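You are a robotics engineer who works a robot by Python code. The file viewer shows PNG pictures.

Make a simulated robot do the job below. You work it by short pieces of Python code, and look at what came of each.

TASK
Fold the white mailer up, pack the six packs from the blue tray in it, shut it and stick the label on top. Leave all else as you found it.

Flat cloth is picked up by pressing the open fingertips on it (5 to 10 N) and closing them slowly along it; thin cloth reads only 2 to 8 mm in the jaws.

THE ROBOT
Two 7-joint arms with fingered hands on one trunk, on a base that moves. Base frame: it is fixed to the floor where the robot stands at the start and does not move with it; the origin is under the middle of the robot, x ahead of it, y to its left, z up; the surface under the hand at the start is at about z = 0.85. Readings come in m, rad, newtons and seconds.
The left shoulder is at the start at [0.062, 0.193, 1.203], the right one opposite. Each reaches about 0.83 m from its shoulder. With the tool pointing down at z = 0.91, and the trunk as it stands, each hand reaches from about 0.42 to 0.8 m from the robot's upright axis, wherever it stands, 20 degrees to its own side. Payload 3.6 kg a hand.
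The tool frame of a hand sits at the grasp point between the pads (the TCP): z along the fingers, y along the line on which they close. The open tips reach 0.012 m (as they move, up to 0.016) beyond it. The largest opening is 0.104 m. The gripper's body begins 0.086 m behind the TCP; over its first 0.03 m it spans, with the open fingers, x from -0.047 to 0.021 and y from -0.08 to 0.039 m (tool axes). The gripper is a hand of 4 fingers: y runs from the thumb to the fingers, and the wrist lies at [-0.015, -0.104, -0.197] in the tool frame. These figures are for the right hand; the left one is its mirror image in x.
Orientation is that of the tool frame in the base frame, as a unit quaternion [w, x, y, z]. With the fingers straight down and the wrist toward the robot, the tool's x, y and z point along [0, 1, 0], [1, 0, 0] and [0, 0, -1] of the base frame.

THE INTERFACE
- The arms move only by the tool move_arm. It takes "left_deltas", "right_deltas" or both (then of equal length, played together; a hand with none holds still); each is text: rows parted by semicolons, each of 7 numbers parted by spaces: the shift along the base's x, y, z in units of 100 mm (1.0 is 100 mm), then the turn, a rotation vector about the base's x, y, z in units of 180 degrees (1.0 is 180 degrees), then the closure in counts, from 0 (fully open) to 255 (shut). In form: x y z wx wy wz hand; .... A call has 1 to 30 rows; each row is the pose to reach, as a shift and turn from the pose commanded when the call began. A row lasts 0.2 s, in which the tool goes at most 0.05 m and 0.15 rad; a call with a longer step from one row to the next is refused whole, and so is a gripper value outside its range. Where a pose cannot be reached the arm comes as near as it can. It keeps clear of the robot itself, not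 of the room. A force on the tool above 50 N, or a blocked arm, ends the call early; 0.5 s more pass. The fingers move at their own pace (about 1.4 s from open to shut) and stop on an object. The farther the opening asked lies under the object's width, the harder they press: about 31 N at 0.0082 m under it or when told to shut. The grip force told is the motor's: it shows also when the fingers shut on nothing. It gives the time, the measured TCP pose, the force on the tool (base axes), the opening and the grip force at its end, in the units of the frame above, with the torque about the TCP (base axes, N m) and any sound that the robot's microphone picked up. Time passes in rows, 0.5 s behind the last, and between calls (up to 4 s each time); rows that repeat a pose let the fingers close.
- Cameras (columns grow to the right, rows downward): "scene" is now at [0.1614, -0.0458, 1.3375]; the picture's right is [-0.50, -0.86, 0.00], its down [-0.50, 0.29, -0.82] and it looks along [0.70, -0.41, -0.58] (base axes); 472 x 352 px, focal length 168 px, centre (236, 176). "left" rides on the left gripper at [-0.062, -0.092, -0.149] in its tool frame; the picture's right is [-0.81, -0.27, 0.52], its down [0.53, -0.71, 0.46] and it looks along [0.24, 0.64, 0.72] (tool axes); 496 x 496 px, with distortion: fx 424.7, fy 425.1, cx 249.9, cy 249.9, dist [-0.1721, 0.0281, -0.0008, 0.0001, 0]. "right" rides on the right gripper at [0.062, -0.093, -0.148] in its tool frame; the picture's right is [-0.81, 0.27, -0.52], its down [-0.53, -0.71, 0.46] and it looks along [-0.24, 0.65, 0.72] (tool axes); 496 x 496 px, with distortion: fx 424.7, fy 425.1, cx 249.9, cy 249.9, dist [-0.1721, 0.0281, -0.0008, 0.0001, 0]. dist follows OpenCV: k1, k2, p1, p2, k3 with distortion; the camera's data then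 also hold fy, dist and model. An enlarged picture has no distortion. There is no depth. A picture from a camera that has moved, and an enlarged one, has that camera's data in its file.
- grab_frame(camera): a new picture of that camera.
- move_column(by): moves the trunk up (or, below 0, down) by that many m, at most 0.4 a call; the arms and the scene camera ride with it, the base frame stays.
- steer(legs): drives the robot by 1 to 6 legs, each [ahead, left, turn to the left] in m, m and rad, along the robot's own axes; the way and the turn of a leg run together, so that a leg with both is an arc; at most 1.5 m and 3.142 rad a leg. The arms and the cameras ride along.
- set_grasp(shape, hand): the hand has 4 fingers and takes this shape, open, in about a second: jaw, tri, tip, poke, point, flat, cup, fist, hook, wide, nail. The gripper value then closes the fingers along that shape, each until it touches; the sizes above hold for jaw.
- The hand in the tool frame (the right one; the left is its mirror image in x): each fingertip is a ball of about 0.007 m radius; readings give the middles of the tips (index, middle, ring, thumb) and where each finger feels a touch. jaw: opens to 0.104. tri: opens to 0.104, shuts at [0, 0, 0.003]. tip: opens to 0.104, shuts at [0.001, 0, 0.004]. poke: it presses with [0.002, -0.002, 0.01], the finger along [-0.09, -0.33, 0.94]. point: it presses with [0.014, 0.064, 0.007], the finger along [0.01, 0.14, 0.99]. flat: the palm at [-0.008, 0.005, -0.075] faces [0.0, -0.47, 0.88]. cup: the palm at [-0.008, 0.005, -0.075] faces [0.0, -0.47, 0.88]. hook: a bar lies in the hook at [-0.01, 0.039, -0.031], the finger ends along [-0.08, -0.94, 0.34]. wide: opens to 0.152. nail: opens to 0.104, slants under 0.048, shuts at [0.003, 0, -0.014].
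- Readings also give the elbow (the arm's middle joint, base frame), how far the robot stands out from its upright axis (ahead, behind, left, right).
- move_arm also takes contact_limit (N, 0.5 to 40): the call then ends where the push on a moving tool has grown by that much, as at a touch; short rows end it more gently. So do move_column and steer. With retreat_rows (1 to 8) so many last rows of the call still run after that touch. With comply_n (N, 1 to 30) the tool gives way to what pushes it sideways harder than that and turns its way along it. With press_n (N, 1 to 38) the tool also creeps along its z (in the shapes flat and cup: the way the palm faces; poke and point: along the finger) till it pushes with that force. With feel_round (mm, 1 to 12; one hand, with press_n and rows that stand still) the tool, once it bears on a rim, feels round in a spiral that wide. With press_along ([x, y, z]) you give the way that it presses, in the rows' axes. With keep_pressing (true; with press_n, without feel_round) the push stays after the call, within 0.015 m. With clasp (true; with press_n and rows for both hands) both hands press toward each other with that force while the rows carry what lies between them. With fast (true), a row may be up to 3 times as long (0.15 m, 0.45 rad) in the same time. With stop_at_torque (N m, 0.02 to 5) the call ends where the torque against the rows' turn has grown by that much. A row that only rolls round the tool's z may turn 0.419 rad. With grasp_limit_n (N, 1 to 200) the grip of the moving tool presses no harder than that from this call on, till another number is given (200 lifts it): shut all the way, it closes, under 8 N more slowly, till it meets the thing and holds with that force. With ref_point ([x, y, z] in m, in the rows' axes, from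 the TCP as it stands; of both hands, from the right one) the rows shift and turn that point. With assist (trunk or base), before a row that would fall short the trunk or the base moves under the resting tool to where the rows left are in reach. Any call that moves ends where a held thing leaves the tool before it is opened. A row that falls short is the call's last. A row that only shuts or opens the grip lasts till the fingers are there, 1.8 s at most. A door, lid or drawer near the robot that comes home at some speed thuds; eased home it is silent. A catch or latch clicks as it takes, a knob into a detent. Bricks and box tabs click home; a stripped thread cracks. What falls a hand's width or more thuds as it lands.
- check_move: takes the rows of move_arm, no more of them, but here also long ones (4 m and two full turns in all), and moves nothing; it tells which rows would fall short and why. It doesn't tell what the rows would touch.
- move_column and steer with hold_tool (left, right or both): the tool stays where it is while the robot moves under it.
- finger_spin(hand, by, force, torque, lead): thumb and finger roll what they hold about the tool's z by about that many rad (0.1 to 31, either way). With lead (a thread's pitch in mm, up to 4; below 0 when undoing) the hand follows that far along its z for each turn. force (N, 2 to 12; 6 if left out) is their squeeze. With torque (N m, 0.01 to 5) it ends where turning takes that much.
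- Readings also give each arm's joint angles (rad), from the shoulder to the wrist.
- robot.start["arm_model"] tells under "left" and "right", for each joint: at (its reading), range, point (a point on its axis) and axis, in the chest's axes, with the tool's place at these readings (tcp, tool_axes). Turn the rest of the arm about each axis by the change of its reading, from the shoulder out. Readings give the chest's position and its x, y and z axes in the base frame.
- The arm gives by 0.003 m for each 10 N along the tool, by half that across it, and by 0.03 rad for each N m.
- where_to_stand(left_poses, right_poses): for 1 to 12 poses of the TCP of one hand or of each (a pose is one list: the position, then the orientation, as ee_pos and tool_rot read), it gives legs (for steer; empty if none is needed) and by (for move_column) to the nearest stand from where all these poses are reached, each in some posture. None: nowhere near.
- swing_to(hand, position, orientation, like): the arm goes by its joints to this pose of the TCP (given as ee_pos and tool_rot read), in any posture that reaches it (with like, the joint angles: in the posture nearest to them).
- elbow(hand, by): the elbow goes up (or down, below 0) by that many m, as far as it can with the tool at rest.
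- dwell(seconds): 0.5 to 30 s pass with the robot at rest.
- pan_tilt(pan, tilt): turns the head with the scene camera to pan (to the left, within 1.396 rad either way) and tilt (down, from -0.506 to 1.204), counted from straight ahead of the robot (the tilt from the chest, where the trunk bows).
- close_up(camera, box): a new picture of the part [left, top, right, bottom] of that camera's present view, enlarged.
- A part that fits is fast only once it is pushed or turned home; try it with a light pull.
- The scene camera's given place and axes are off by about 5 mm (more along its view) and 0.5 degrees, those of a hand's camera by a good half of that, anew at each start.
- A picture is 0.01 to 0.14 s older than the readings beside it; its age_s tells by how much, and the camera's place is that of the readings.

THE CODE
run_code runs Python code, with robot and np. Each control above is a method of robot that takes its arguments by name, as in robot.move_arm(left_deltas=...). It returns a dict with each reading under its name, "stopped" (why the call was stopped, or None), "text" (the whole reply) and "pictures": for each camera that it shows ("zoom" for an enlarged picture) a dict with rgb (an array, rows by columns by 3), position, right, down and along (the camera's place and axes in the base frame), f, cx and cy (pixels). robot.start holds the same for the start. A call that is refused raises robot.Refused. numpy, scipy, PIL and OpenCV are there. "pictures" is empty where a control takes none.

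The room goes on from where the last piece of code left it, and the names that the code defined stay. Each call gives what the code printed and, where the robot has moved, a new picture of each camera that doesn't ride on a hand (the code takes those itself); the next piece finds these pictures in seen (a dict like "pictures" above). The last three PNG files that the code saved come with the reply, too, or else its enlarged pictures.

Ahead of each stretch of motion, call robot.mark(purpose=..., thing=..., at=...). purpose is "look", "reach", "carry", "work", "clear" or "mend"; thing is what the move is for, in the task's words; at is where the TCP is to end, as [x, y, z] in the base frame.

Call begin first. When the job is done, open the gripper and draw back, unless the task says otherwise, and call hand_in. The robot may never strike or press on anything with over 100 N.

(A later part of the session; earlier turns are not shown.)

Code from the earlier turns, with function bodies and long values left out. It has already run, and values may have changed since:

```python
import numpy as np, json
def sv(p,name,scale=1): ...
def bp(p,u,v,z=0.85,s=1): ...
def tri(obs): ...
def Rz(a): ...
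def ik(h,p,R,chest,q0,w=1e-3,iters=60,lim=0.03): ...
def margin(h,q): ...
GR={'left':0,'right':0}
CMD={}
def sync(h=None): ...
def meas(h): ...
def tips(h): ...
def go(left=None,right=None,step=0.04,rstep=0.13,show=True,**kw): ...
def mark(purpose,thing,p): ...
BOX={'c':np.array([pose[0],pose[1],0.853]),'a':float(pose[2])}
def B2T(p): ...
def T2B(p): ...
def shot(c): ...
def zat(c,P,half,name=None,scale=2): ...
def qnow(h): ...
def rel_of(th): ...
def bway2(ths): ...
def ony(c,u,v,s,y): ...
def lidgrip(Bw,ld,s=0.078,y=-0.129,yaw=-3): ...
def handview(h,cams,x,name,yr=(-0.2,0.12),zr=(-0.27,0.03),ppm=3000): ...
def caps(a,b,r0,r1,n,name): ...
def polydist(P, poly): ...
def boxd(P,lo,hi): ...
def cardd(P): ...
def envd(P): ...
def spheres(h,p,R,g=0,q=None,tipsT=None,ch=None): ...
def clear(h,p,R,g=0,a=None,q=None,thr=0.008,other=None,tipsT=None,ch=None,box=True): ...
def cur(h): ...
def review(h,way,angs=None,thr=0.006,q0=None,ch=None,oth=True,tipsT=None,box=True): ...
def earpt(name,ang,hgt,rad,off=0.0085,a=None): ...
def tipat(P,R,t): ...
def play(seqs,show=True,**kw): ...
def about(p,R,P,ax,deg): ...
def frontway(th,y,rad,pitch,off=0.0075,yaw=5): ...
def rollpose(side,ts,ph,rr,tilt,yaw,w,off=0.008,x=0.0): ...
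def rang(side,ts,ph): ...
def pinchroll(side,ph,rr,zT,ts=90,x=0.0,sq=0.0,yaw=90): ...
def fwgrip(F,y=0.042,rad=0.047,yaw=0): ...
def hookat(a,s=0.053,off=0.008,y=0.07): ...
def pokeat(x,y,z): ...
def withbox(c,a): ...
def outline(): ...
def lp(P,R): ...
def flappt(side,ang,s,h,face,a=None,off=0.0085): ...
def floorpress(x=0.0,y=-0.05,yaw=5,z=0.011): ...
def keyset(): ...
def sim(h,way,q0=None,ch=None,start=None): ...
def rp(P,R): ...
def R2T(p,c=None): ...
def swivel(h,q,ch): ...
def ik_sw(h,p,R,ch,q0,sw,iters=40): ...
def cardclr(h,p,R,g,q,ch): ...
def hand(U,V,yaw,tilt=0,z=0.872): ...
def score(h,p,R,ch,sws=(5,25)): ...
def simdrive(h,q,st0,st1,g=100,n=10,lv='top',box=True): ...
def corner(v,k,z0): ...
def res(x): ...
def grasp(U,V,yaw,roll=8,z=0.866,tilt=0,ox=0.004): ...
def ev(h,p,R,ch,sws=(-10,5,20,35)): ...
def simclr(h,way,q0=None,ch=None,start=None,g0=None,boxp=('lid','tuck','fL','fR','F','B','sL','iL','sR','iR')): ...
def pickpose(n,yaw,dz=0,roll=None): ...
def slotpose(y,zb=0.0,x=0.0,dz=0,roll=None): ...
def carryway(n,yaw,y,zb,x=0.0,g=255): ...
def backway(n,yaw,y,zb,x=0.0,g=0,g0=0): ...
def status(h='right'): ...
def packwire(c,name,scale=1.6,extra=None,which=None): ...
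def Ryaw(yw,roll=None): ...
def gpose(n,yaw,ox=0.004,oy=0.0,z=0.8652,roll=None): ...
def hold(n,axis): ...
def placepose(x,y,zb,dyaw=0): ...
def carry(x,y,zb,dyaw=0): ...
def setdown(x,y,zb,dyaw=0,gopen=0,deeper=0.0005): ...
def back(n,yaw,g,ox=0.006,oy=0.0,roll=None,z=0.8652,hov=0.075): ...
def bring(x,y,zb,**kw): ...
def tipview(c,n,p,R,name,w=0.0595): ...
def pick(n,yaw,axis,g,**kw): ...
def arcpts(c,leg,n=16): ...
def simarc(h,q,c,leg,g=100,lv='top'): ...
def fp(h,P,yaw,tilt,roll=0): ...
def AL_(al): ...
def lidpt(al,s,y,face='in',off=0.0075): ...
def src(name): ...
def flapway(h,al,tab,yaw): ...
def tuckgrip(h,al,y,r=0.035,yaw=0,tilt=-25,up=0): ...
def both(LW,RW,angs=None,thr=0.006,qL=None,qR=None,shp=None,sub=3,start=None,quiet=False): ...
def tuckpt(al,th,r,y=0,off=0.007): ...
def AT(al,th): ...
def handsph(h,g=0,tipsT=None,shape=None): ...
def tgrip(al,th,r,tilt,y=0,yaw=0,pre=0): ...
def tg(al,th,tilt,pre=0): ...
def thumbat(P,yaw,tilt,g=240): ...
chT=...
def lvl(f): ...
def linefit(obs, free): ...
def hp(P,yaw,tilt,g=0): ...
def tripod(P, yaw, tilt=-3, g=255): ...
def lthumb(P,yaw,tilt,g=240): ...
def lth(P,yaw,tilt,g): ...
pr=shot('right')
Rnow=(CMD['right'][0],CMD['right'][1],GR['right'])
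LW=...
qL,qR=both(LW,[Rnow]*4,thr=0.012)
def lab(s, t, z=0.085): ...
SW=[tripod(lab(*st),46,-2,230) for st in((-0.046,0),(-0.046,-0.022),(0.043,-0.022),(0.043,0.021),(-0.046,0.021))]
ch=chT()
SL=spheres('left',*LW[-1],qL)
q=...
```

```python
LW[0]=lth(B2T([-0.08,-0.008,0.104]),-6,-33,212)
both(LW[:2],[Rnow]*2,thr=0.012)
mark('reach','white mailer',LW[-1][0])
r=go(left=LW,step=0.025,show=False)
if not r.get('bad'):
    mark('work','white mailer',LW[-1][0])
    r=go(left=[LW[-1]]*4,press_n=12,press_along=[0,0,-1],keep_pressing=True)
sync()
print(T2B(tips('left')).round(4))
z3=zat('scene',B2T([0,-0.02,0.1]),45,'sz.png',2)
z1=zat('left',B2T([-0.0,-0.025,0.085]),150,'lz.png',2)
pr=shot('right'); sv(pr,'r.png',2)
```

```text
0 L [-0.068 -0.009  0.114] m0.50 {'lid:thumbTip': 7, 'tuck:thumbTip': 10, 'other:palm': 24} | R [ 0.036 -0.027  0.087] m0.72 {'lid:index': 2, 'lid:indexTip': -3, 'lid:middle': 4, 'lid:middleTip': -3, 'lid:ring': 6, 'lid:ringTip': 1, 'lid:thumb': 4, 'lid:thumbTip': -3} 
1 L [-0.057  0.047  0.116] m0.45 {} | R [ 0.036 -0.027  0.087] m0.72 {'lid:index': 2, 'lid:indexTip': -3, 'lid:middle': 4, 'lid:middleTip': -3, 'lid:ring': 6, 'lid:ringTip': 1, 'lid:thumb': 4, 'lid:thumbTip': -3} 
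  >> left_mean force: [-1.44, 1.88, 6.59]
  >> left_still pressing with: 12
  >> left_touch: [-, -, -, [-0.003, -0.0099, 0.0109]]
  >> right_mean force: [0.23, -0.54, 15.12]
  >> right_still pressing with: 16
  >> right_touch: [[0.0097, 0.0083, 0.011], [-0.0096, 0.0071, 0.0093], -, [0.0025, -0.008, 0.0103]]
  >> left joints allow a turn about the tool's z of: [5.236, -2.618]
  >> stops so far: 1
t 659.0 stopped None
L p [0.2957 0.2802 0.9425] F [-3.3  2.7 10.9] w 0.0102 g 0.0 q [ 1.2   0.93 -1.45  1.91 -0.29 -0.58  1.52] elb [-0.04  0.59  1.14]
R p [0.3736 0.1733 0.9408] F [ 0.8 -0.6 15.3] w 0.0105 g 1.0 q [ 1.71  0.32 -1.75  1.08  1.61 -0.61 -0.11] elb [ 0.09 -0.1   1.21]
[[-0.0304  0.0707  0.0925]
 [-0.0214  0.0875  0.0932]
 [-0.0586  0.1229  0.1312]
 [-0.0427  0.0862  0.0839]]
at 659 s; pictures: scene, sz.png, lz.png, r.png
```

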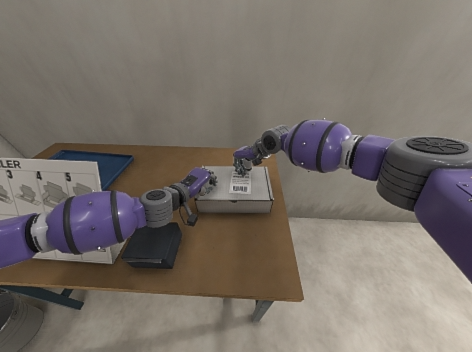

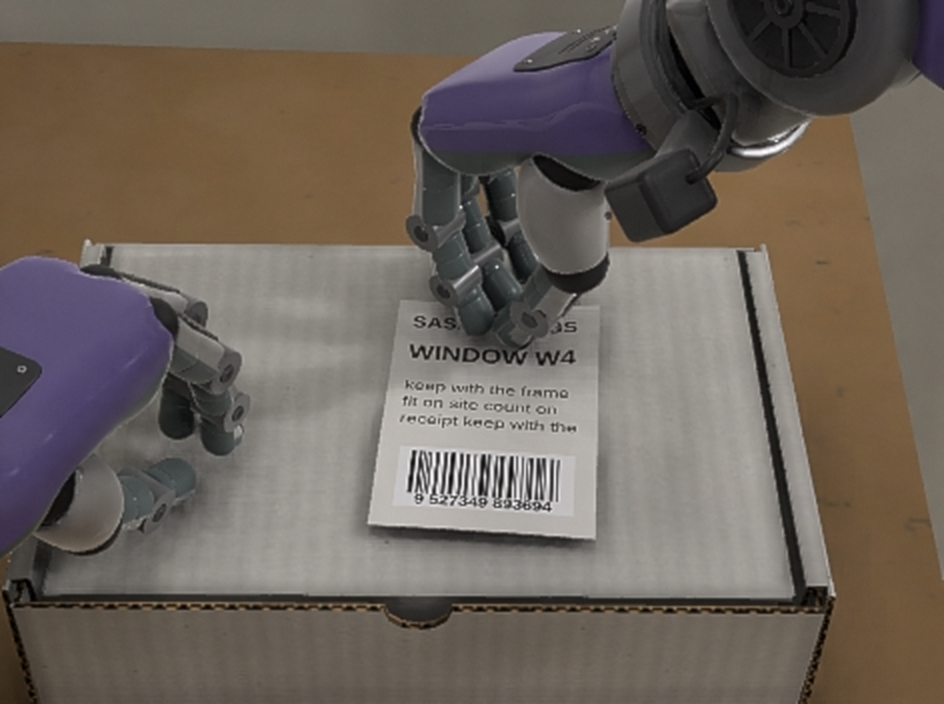

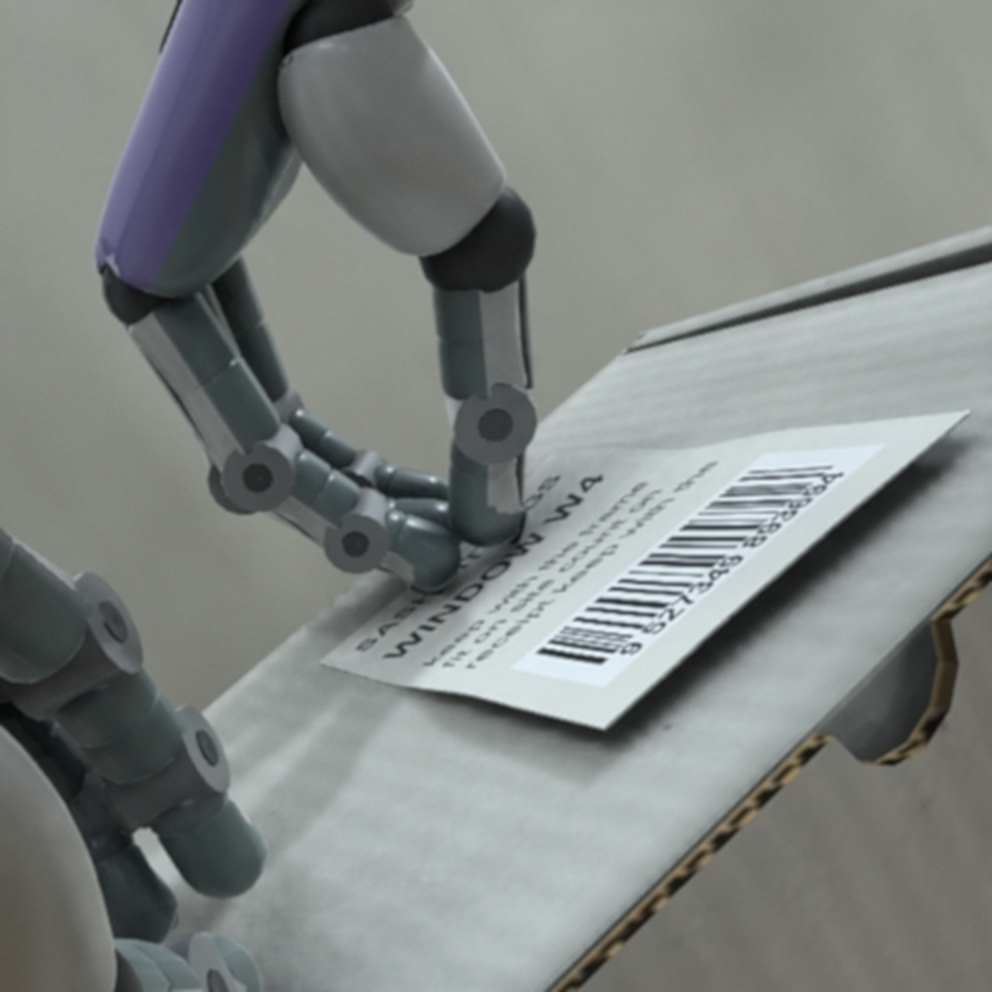

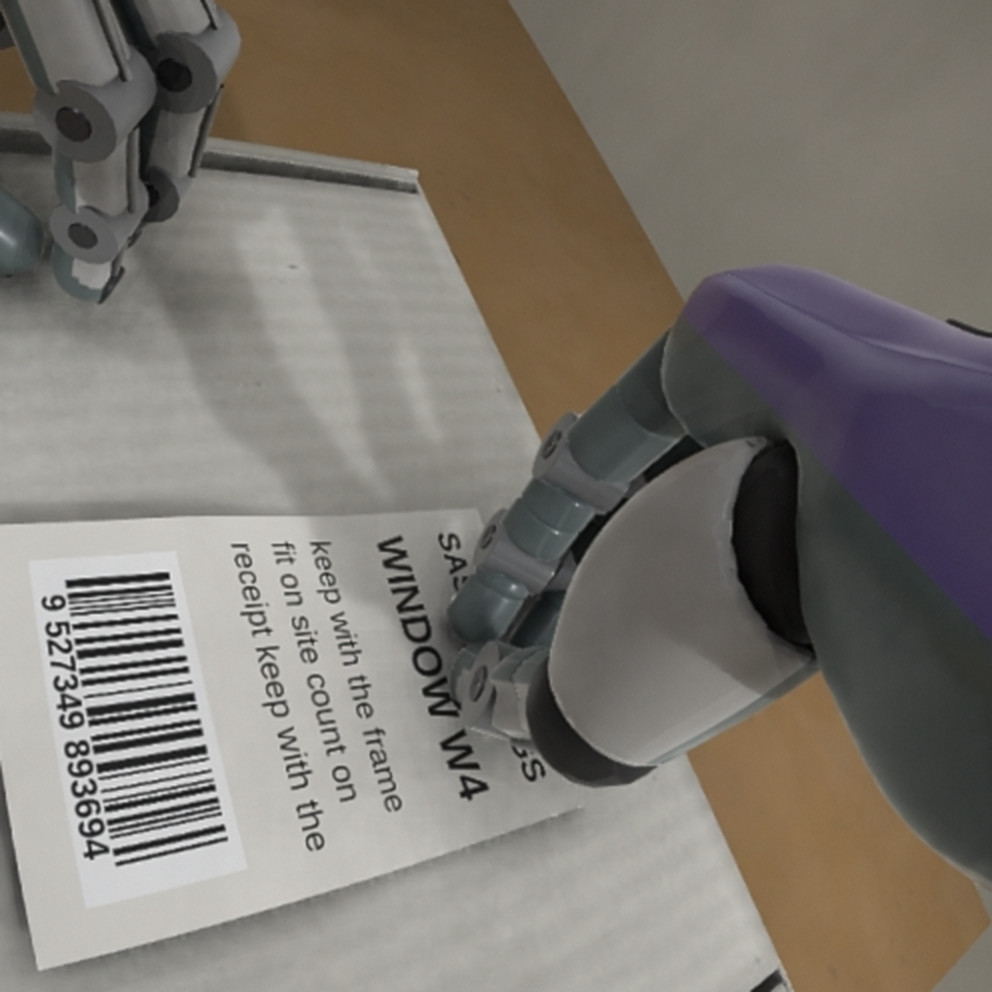

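```python
def stroke(pts,n0=0,n1=1,F=7,step=0.007,keep=True):
    p0,R0=CMD['right']; c0=p0+R0@np.array([-0.002,0.002,0.0037]); W=[(p0,R0,230)]*n0
    for st in pts:
        d=lab(*st)-c0; d[2]=0; W.append((p0+d,R0,230))
    W+= [W[-1]]*n1
    mark('work','label',W[-1][0])
    r=go(right=W,step=step,press_n=F,press_along=[0,0,-1],**({'keep_pressing':True} if keep else {}))
    sync('right'); print(T2B(tips('right')).round(4)); return r
r=stroke([(-0.045,-0.003)],n0=2,n1=1)
z3=zat('scene',B2T([0,-0.02,0.1]),45,'sz.png',2)
z1=zat('left',B2T([-0.0,-0.025,0.085]),150,'lz.png',2)
pr=shot('right'); sv(pr,'r.png',2)
```

```text
>> left_still pressing with: 12
  >> left_touch: [-, -, -, [-0.0043, -0.015, 0.0122]]
  >> right_still pressing with: 7
  >> right_touch: [[0.0096, 0.0108, 0.0114], [-0.0113, 0.0087, 0.0118], -, [0.0031, -0.0105, 0.011]]
  >> right joints allow a turn about the tool's z of: [2.618, 0.0]
  >> stops so far: 1
t 662.7 stopped None
L p [0.2972 0.2784 0.9463] F [ 1.9 -0.8 13.7] w 0.0106 g 0.1 q [ 1.21  0.93 -1.45  1.91 -0.28 -0.59  1.52] elb [-0.04  0.59  1.14]
R p [0.2891 0.1679 0.9381] F [ 2.1 -0.   7.2] w 0.0103 g 0.7 q [ 1.76  0.52 -1.83  1.58  1.17 -0.6   0.43] elb [ 0.08 -0.16  1.23]
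[[-0.0456 -0.0165  0.0822]
 [-0.0338 -0.0275  0.0819]
 [-0.0203 -0.0369  0.0856]
 [-0.0533 -0.0326  0.0835]]
at 663 s; pictures: scene, sz.png, lz.png, r.png
```

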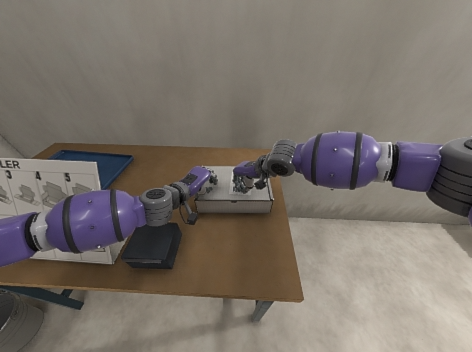

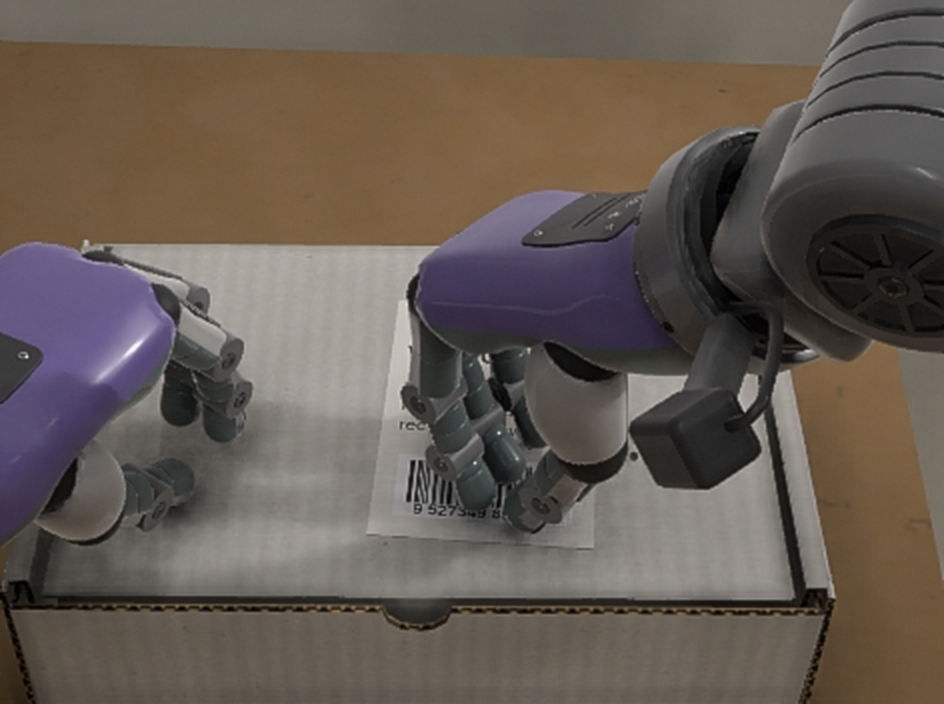

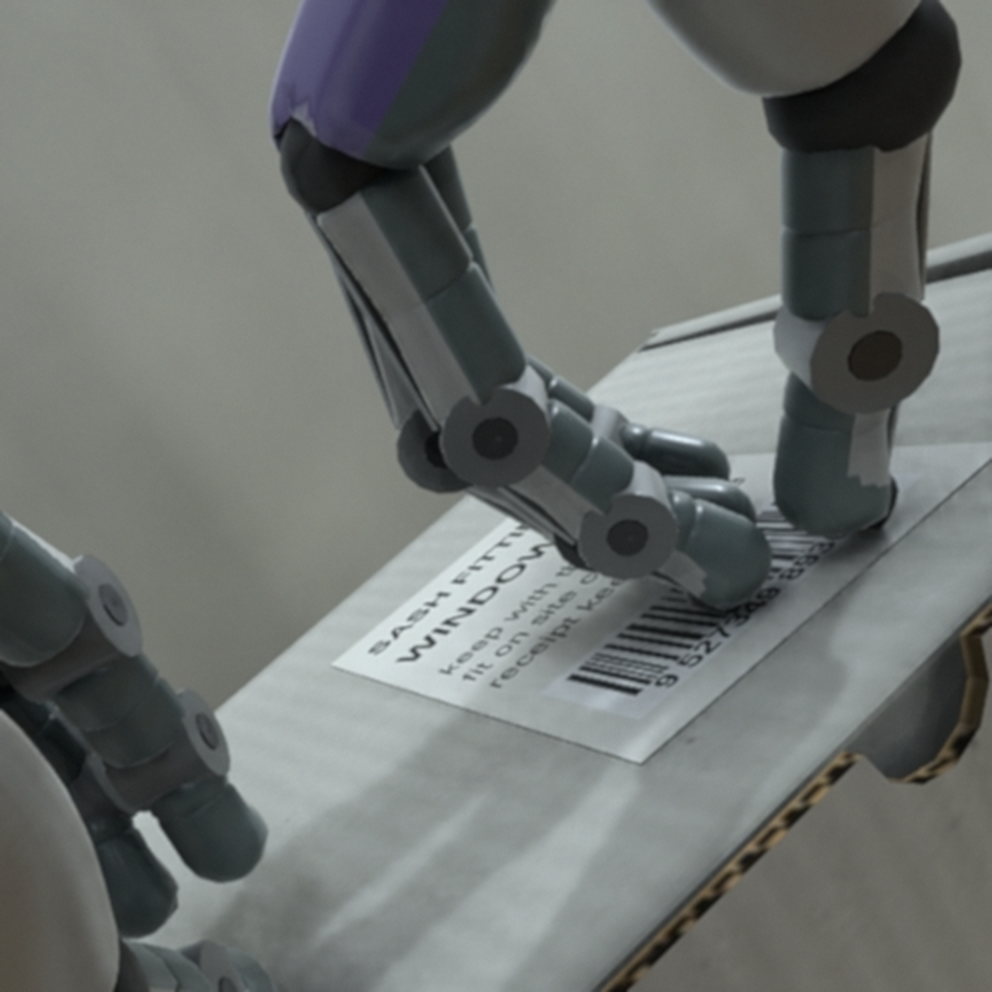

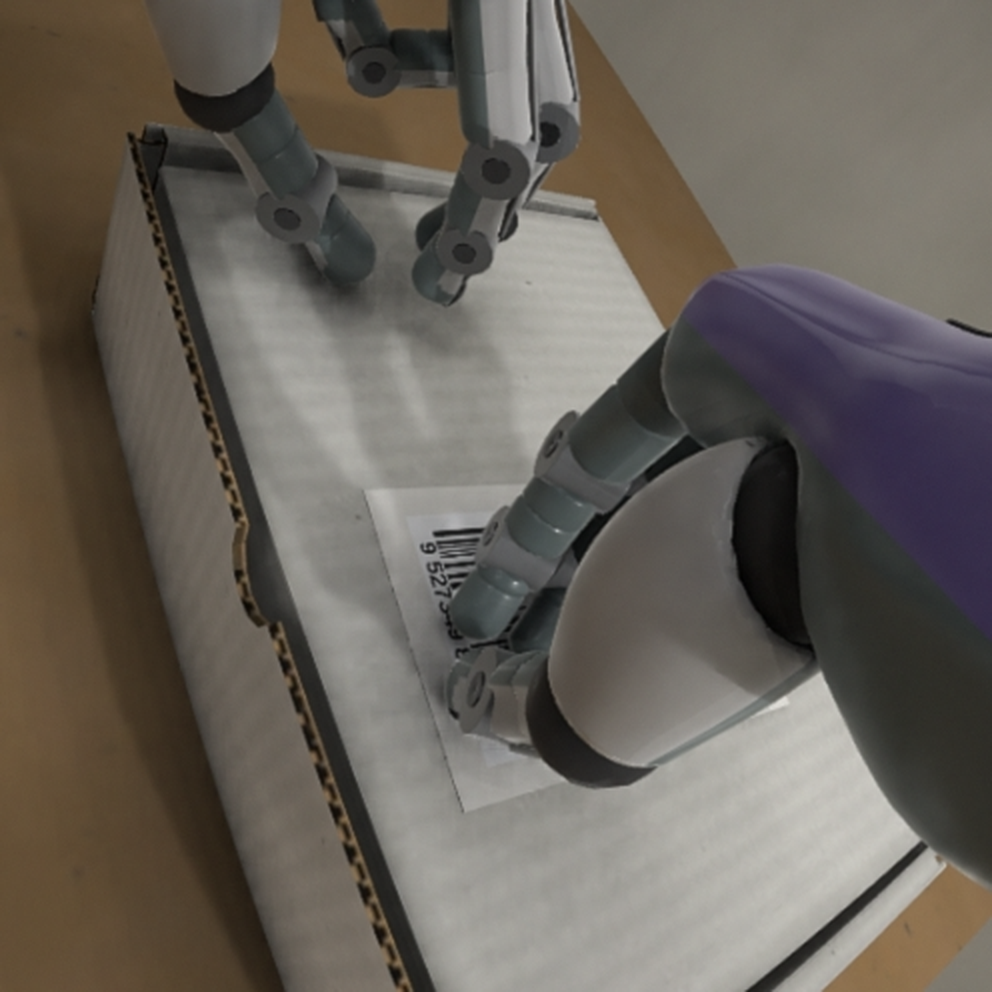

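```python
r=stroke([(-0.045,-0.024),(0.041,-0.024),(0.043,0.021),(-0.046,0.021)],n0=0,n1=1,F=8,step=0.0105)
z3=zat('scene',B2T([0,-0.02,0.1]),45,'sz.png',2)
z1=zat('left',B2T([-0.0,-0.025,0.085]),150,'lz.png',2)
pr=shot('right'); sv(pr,'r.png',2)
```

```text
>> left_still pressing with: 12
  >> left_touch: [-, -, -, [-0.0032, -0.0141, 0.0119]]
  >> right_touch: [-, -, -, [0.0013, -0.0166, 0.0119]]
  >> right joints allow a turn about the tool's z of: [0.0, 0.0]
  >> stops so far: 1
  >> stopped in row 7 (right hand): the held thing left the tool; the commanded pose is now the measured one
t 664.5 stopped stopped in row 7 (right hand): the held thing left the tool; the commanded pose is now the measured one
L p [0.2974 0.2788 0.9462] F [ 3.2 -0.6 11.8] w 0.0113 g 0.0 q [ 1.21  0.93 -1.45  1.91 -0.28 -0.59  1.52] elb [-0.04  0.59  1.14]
R p [0.3197 0.1497 0.9405] F [-0.3  0.9  2. ] w 0.0084 g 0.1 q [ 1.75  0.51 -1.8   1.45  1.37 -0.59  0.19] elb [ 0.08 -0.15  1.22]
[[-0.0153 -0.0341  0.0845]
 [-0.0028 -0.0463  0.0831]
 [ 0.0094 -0.0565  0.0877]
 [-0.0269 -0.0573  0.0838]]
at 665 s; pictures: scene, sz.png, lz.png, r.png
```

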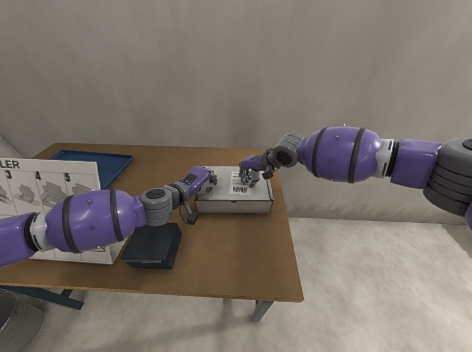

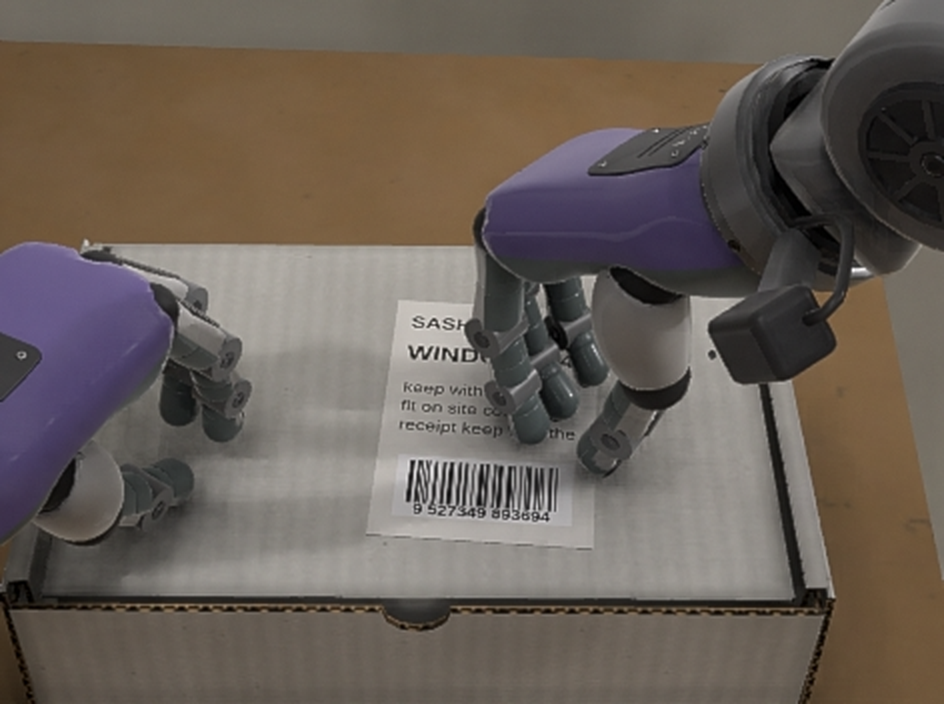

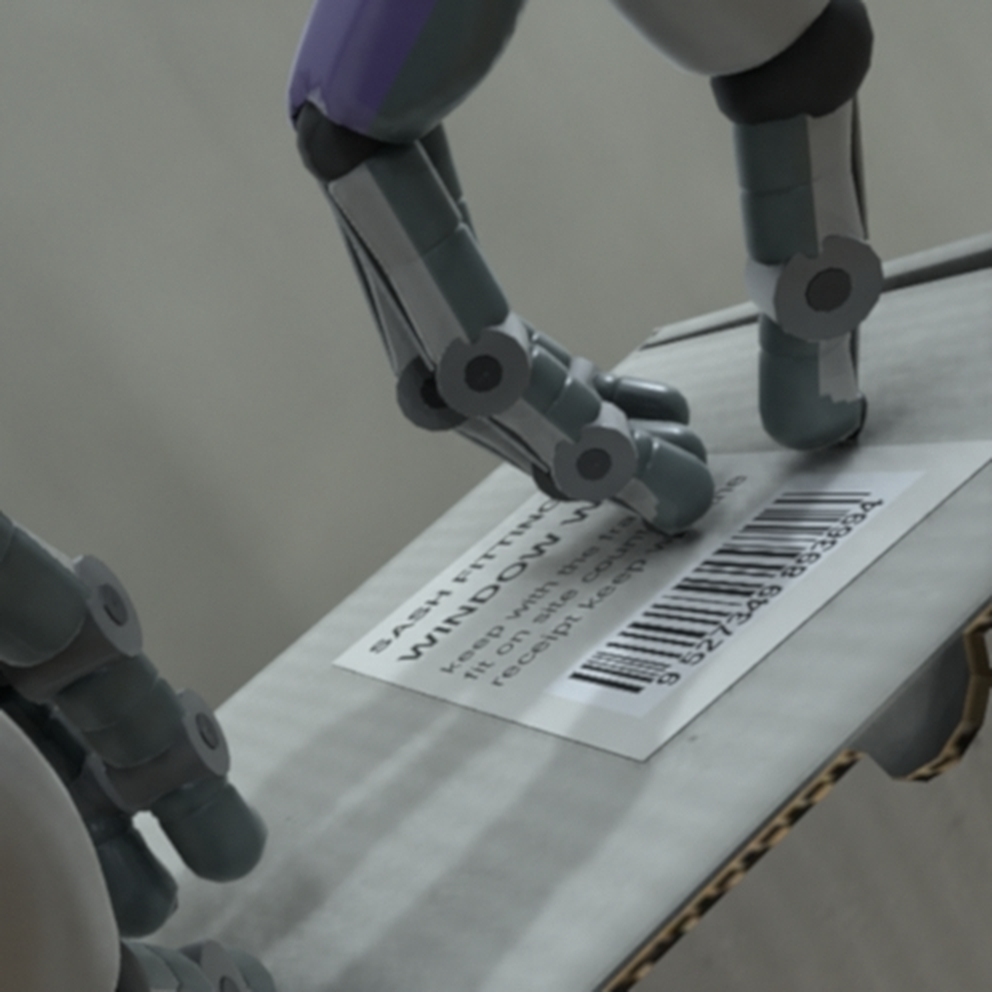

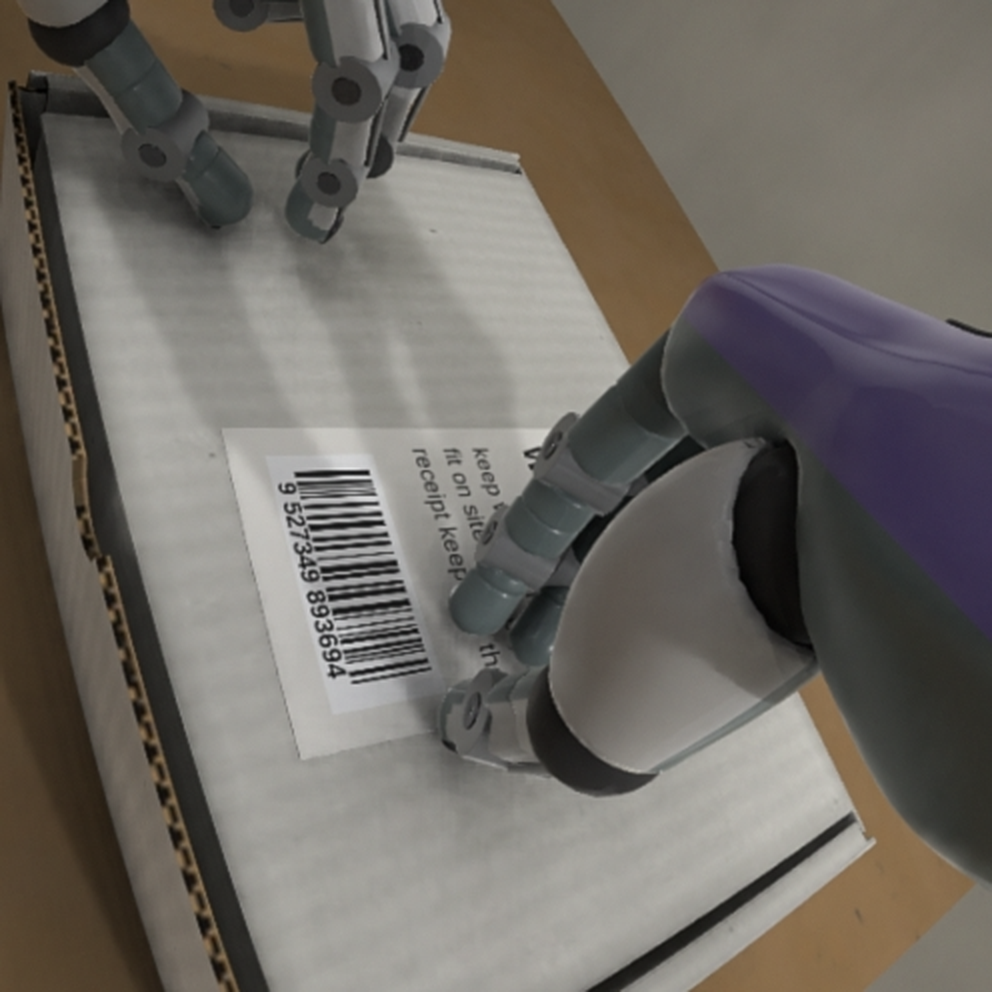

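```python
r=stroke([(0.041,-0.022),(0.043,0.021),(-0.046,0.021)],n0=1,n1=1,F=8,step=0.0095)
z3=zat('scene',B2T([0,-0.02,0.1]),45,'sz.png',2)
z1=zat('left',B2T([-0.0,-0.025,0.085]),150,'lz.png',2)
pr=shot('right'); sv(pr,'r.png',2)
```

```text
>> left_still pressing with: 12
  >> left_touch: [-, -, -, [-0.0056, -0.015, 0.0126]]
  >> right_still pressing with: 8
  >> right_touch: [-, -, -, [0.003, -0.0178, 0.0116]]
  >> right joints allow a turn about the tool's z of: [2.618, -0.175]
  >> stops so far: 1
t 669.6 stopped None
L p [0.2965 0.282  0.9461] F [-1.   4.3 10.5] w 0.0126 g 0.0 q [ 1.21  0.94 -1.45  1.92 -0.27 -0.59  1.5 ] elb [-0.04  0.59  1.14]
R p [0.288  0.1936 0.9396] F [ 3.2 -0.7  7.6] w 0.011 g 0.0 q [ 1.72  0.46 -1.77  1.55  1.14 -0.65  0.45] elb [ 0.08 -0.14  1.21]
[[-0.045   0.0112  0.0836]
 [-0.0325 -0.001   0.0823]
 [-0.0203 -0.0112  0.0869]
 [-0.058  -0.0125  0.0828]]
at 670 s; pictures: scene, sz.png, lz.png, r.png
```

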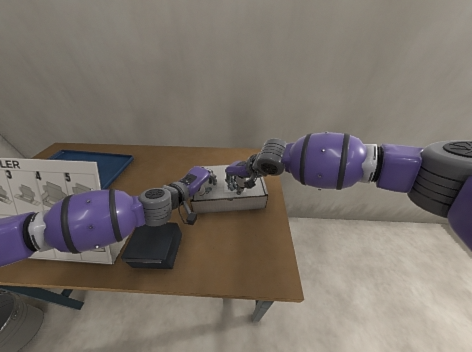

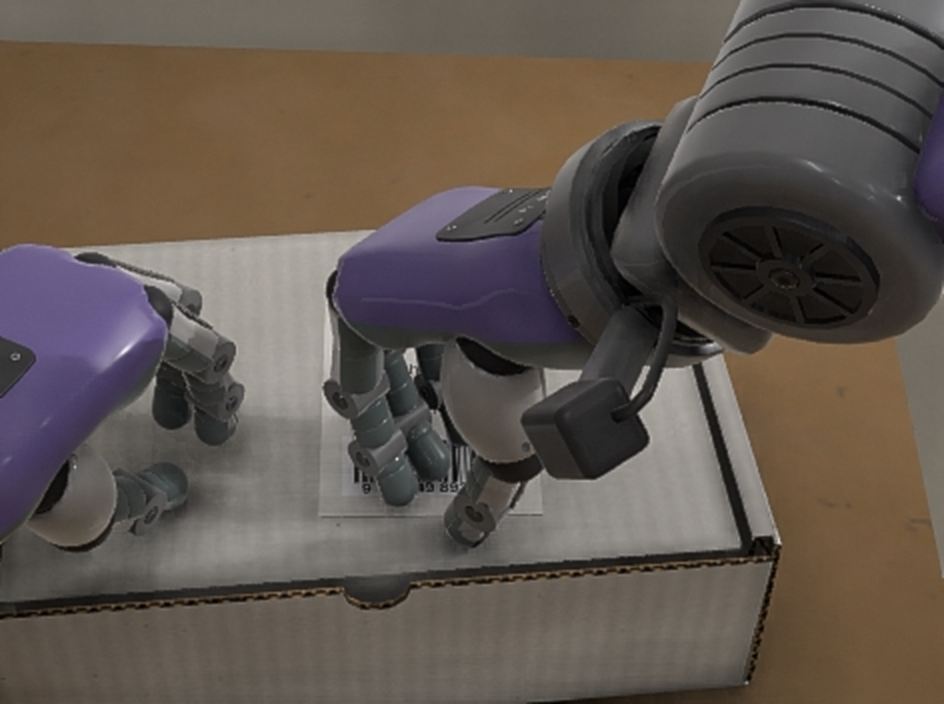

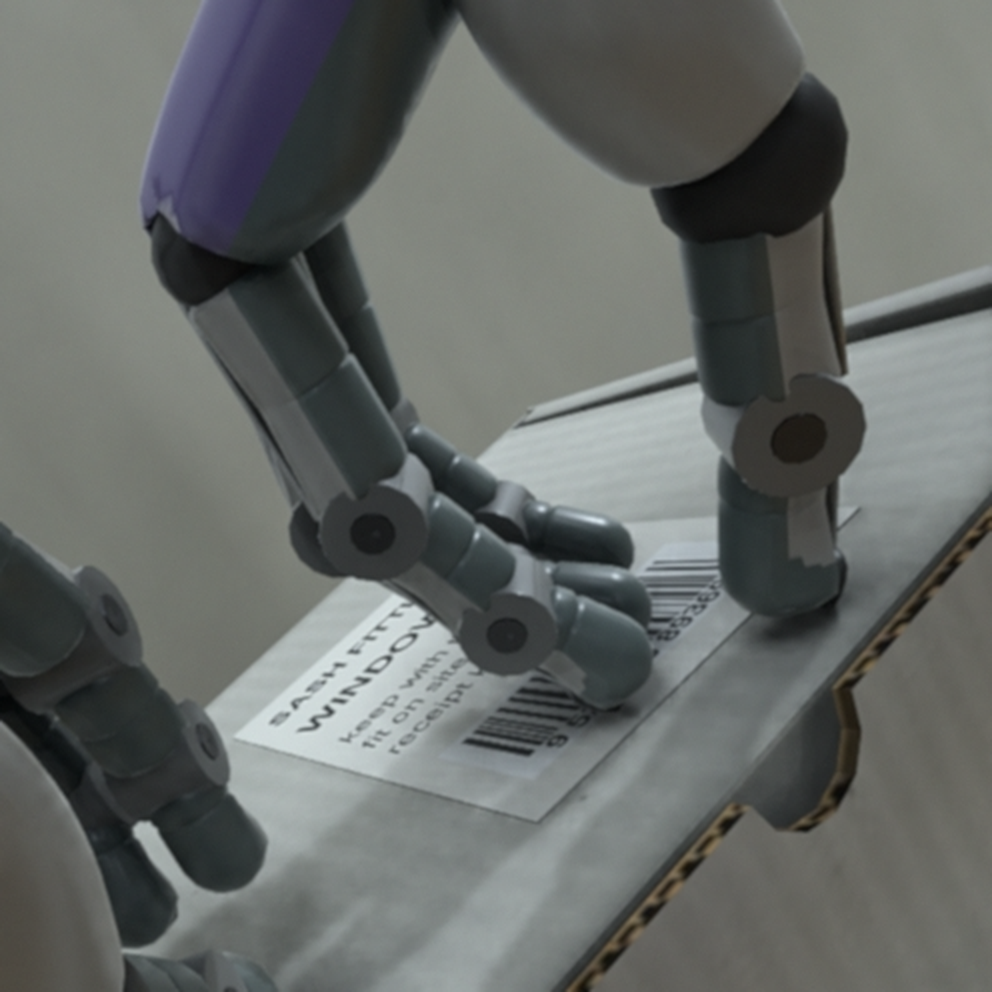

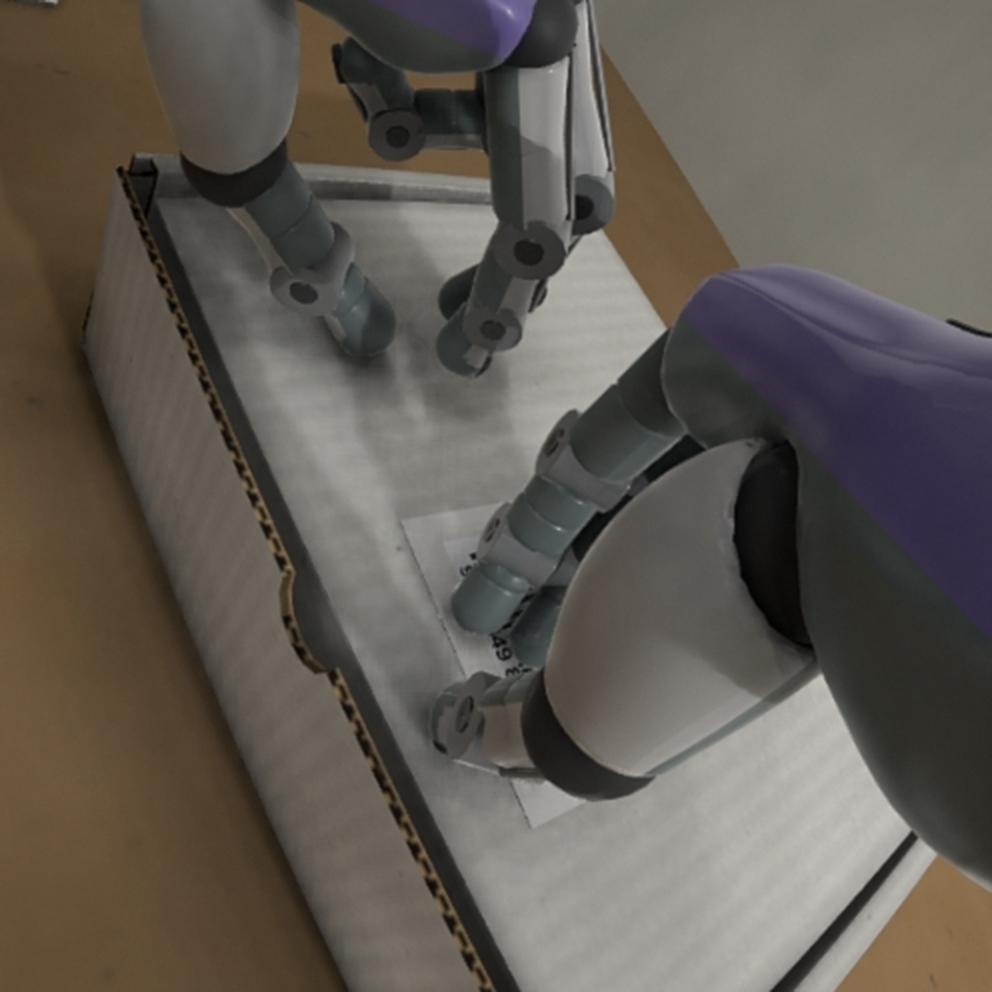

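```python
nL=bp(z3,320,515,0.929,2); nR=bp(z3,543,515,0.929,2)
print(T2B(nL).round(4),T2B(nR).round(4),np.linalg.norm(nL-nR))
X,e=tri([(z3,320,515,2),(z1,538,820,2),(pr,402,520,2)]); print(T2B(X).round(4),e)
X2,e=tri([(z3,543,515,2),(z1,858,508,2),(pr,531,827,2)]); print(T2B(X2).round(4),e)
d=nL-nR; la=np.degrees(np.arctan2(-d[0],d[1])); print('label yaw T',la)
fLl=bp(z1,234,739,X[2],2); d=fLl-X; print(np.degrees(np.arctan2(d[1],d[0])),np.linalg.norm(d))
a=bp(z3,5,605,0.933,2); b=bp(z3,770,561,0.933,2); d=a-b; ba=np.degrees(np.arctan2(-d[0],d[1])); print('box yaw',ba)
lc=(nL+nR)/2+Rz(ba-3.3)@np.array([0.057,0,0])
BOX['a']=ba; BOX['c']=np.r_[(lc-Rz(ba)@np.array([-0.0015,-0.0255,0]))[:2],0.853]; print(BOX)
print(T2B(tips('right')).round(4),T2B(tips('left')).round(4))
p0,R0=CMD['right']; c0=p0+R0@np.array([-0.002,0.002,0.0037]); ch=chT()
pl_,Rl_=meas('left'); SL=spheres('left',pl_,Rl_,230,qnow('left')); q=qnow('right')
for st in((-0.052,0.006),(-0.044,0.018),(-0.04,0.025),(-0.03,0.025),(-0.01,0.025),(0.02,0.025),(0.043,0.025)):
    d=lab(*st)-c0; d[2]=0; q,e=ik('right',p0+d,R0,ch,q); SR=spheres('right',p0+d,R0,230,q)
    D=np.linalg.norm(SL[0][:,None]-SR[0][None],axis=2)-SL[1][:,None]-SR[1][None]; i,j=np.unravel_index(D.argmin(),D.shape); print(st,d.round(3),round(e,4),margin('right',q).min().round(2),int(D.min()*1000),SL[2][i],SR[2][j])
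```

```text
[-0.0506  0.0339  0.076 ] [-0.0498 -0.0416  0.076 ] 0.07546723493568512
[-0.0465  0.0352  0.0726] [0.0013, 0.0007, 0.0019]
[-0.0442 -0.0414  0.0717] [0.0015, 0.0002, 0.0016]
label yaw T 3.109563764299197
3.5287151373186507 0.121248562560284
box yaw 7.2845121296256
{'c': array([0.3419, 0.221 , 0.853 ]), 'a': np.float64(7.2845121296256)}
[[-0.052  -0.0076  0.0836]
 [-0.0406 -0.0209  0.0823]
 [-0.0293 -0.032   0.0869]
 [-0.0669 -0.0302  0.0828]] [[-0.0314  0.052   0.0961]
 [-0.0211  0.0681  0.0968]
 [-0.0553  0.1062  0.135 ]
 [-0.0464  0.0706  0.0845]]
(-0.052, 0.006) [0.    0.004 0.   ] 0.0 0.8 28 indexP indexP
(-0.044, 0.018) [0.008 0.016 0.   ] 0.0 0.8 15 indexP indexP
(-0.04, 0.025) [0.011 0.024 0.   ] 0.0 0.78 9 indexP indexP
(-0.03, 0.025) [0.021 0.024 0.   ] 0.0 0.76 13 indexP indexP
(-0.01, 0.025) [0.041 0.026 0.   ] 0.0 0.71 27 indexP indexP
(0.02, 0.025) [0.071 0.028 0.   ] 0.0 0.64 47 middleP palm
(0.043, 0.025) [0.094 0.03  0.   ] 0.0 0.56 64 middleP palm
at 670 s; pictures: none, as the robot has not moved
```

```python
path=[(-0.038,0.018),(-0.015,0.029),(0.044,0.030)]
q=qnow('right'); ok=True
for st in path+[(-0.027,0.0235)]:
    d=lab(*st)-c0; d[2]=0; q,e=ik('right',p0+d,R0,ch,q); SR=spheres('right',p0+d,R0,230,q)
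    D=np.linalg.norm(SL[0][:,None]-SR[0][None],axis=2)-SL[1][:,None]-SR[1][None]; print(st,int(D.min()*1000)); ok&=D.min()>0.014
if ok:
    r=stroke(path,n0=0,n1=1,F=6,step=0.008,keep=False)
    z3=zat('scene',B2T([0,-0.02,0.1]),45,'sz.png',2)
    z1=zat('left',B2T([-0.0,-0.025,0.085]),150,'lz.png',2)
    pr=shot('right'); sv(pr,'r.png',2)
```

```text
(-0.038, 0.018) 16
(-0.015, 0.029) 20
(0.044, 0.03) 63
(-0.027, 0.0235) 16
  >> left_still pressing with: 12
  >> left_touch: [-, -, -, [-0.0049, -0.0139, 0.0108]]
  >> right_touch: [-, -, -, [0.0024, -0.018, 0.0117]]
  >> right joints allow a turn about the tool's z of: [0.0, -0.349]
  >> stops so far: 1
t 673.4 stopped None
L p [0.297  0.277  0.9438] F [ 4.  -3.  11.4] w 0.0123 g 0.0 q [ 1.2   0.93 -1.44  1.91 -0.29 -0.58  1.52] elb [-0.04  0.59  1.14]
R p [0.3808 0.2281 0.9421] F [-3.  -1.7  9.1] w 0.0088 g 0.1 q [ 1.66  0.15 -1.62  0.9   1.53 -0.7  -0.12] elb [ 0.1  -0.04  1.2 ]
[[ 0.0444  0.0148  0.0861]
 [ 0.0568  0.0006  0.0854]
 [ 0.0671 -0.0096  0.0892]
 [ 0.0299 -0.0077  0.0857]]
at 673 s; pictures: scene, sz.png, lz.png, r.png
```

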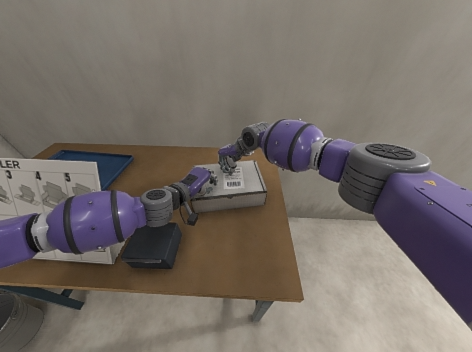

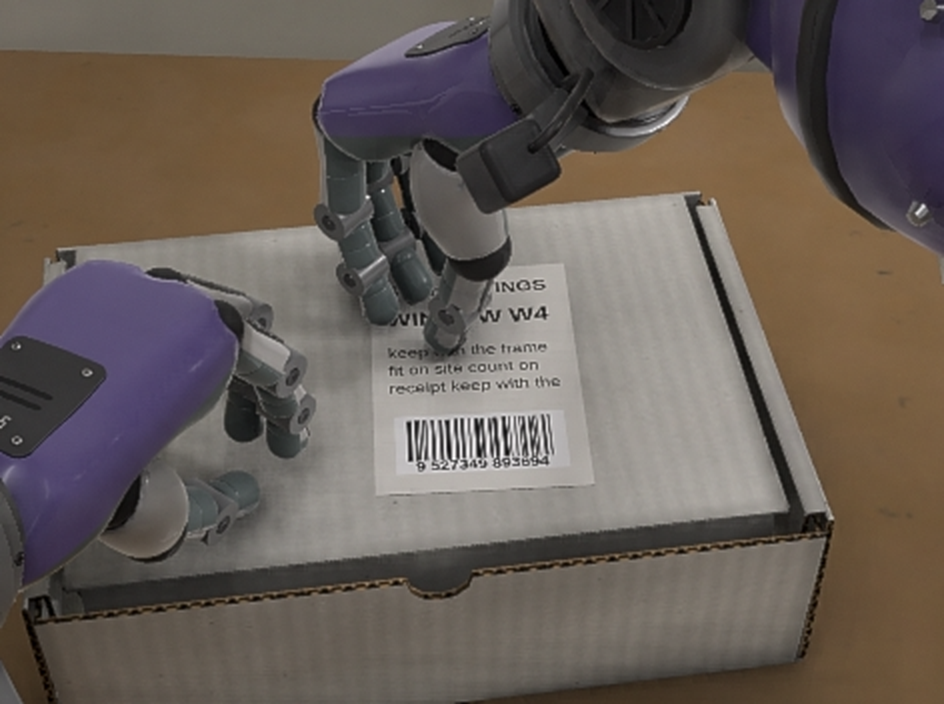

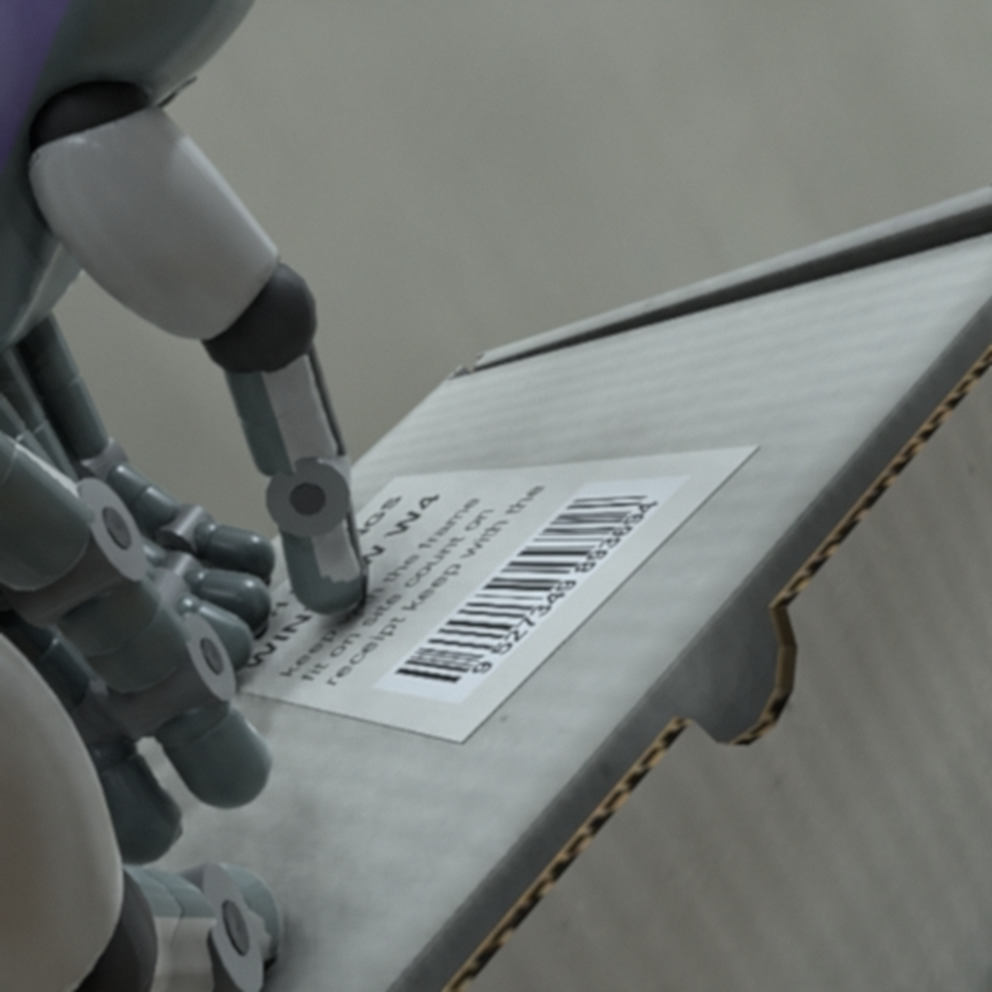

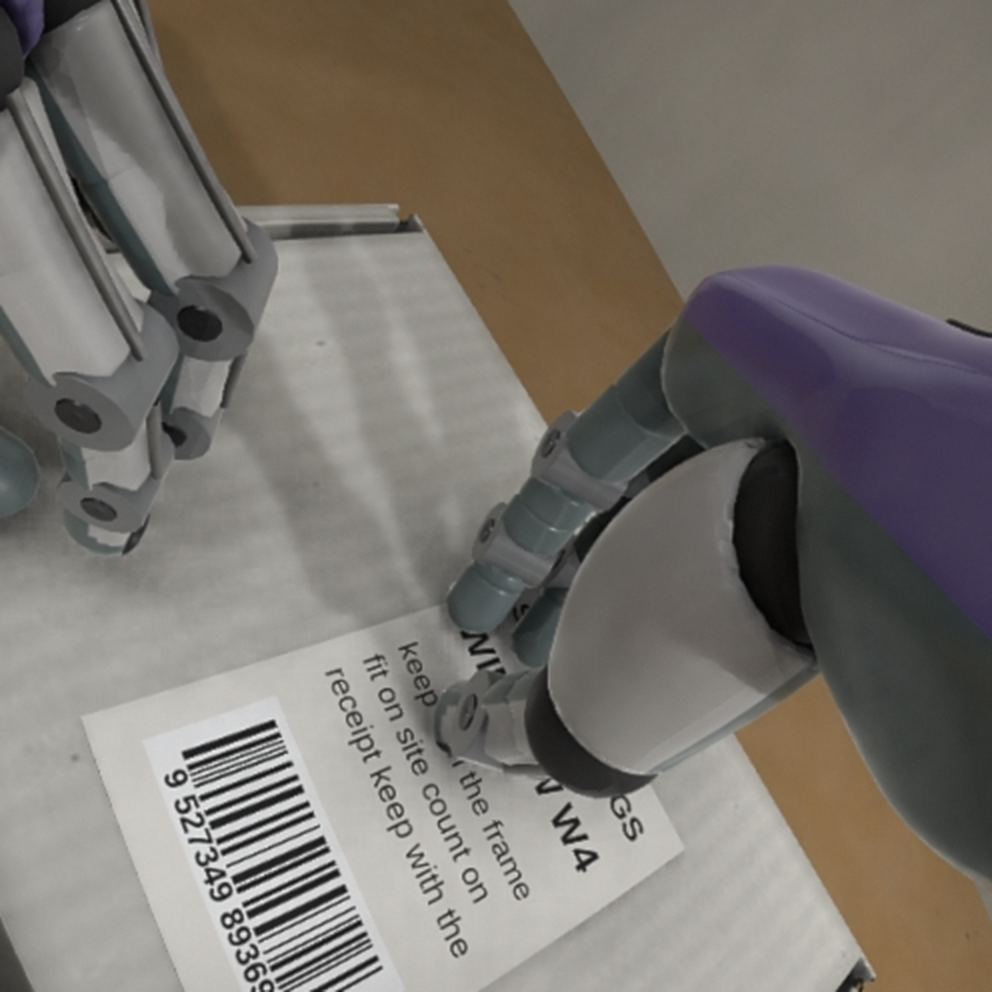

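```python
p0,R0=CMD['right']; d=Rz(BOX['a']+3)@np.array([-0.022,0,0])
mark('mend','white mailer',p0+d)
r=go(right=[(p0+d,R0,230)]*2,step=0.006,press_n=9,press_along=[0,0,-1]); sync()
z3=zat('scene',B2T([0,-0.0,0.08]),50,'sz.png',2)
z1=zat('left',B2T([-0.0,-0.025,0.085]),150,'lz.png',2)
pr=shot('right'); sv(pr,'r.png',2)
```

```text
>> left_still pressing with: 12
  >> left_touch: [-, -, -, [-0.0042, -0.0141, 0.0102]]
  >> right_touch: [-, [-0.0084, 0.0104, 0.0116], -, [0.0024, -0.0122, 0.0109]]
  >> right joints allow a turn about the tool's z of: [1.745, -0.524]
  >> stops so far: 1
t 674.9 stopped None
L p [0.297  0.2768 0.9441] F [ 2.3 -2.6 12.8] w 0.013 g 0.1 q [ 1.2   0.93 -1.44  1.91 -0.28 -0.58  1.52] elb [-0.04  0.59  1.14]
R p [0.3612 0.2238 0.9405] F [ 2.9 -0.9  8.7] w 0.0103 g 0.1 q [ 1.67  0.23 -1.66  1.08  1.43 -0.67  0.04] elb [ 0.1  -0.07  1.2 ]
at 675 s; pictures: scene, sz.png, lz.png, r.png
```

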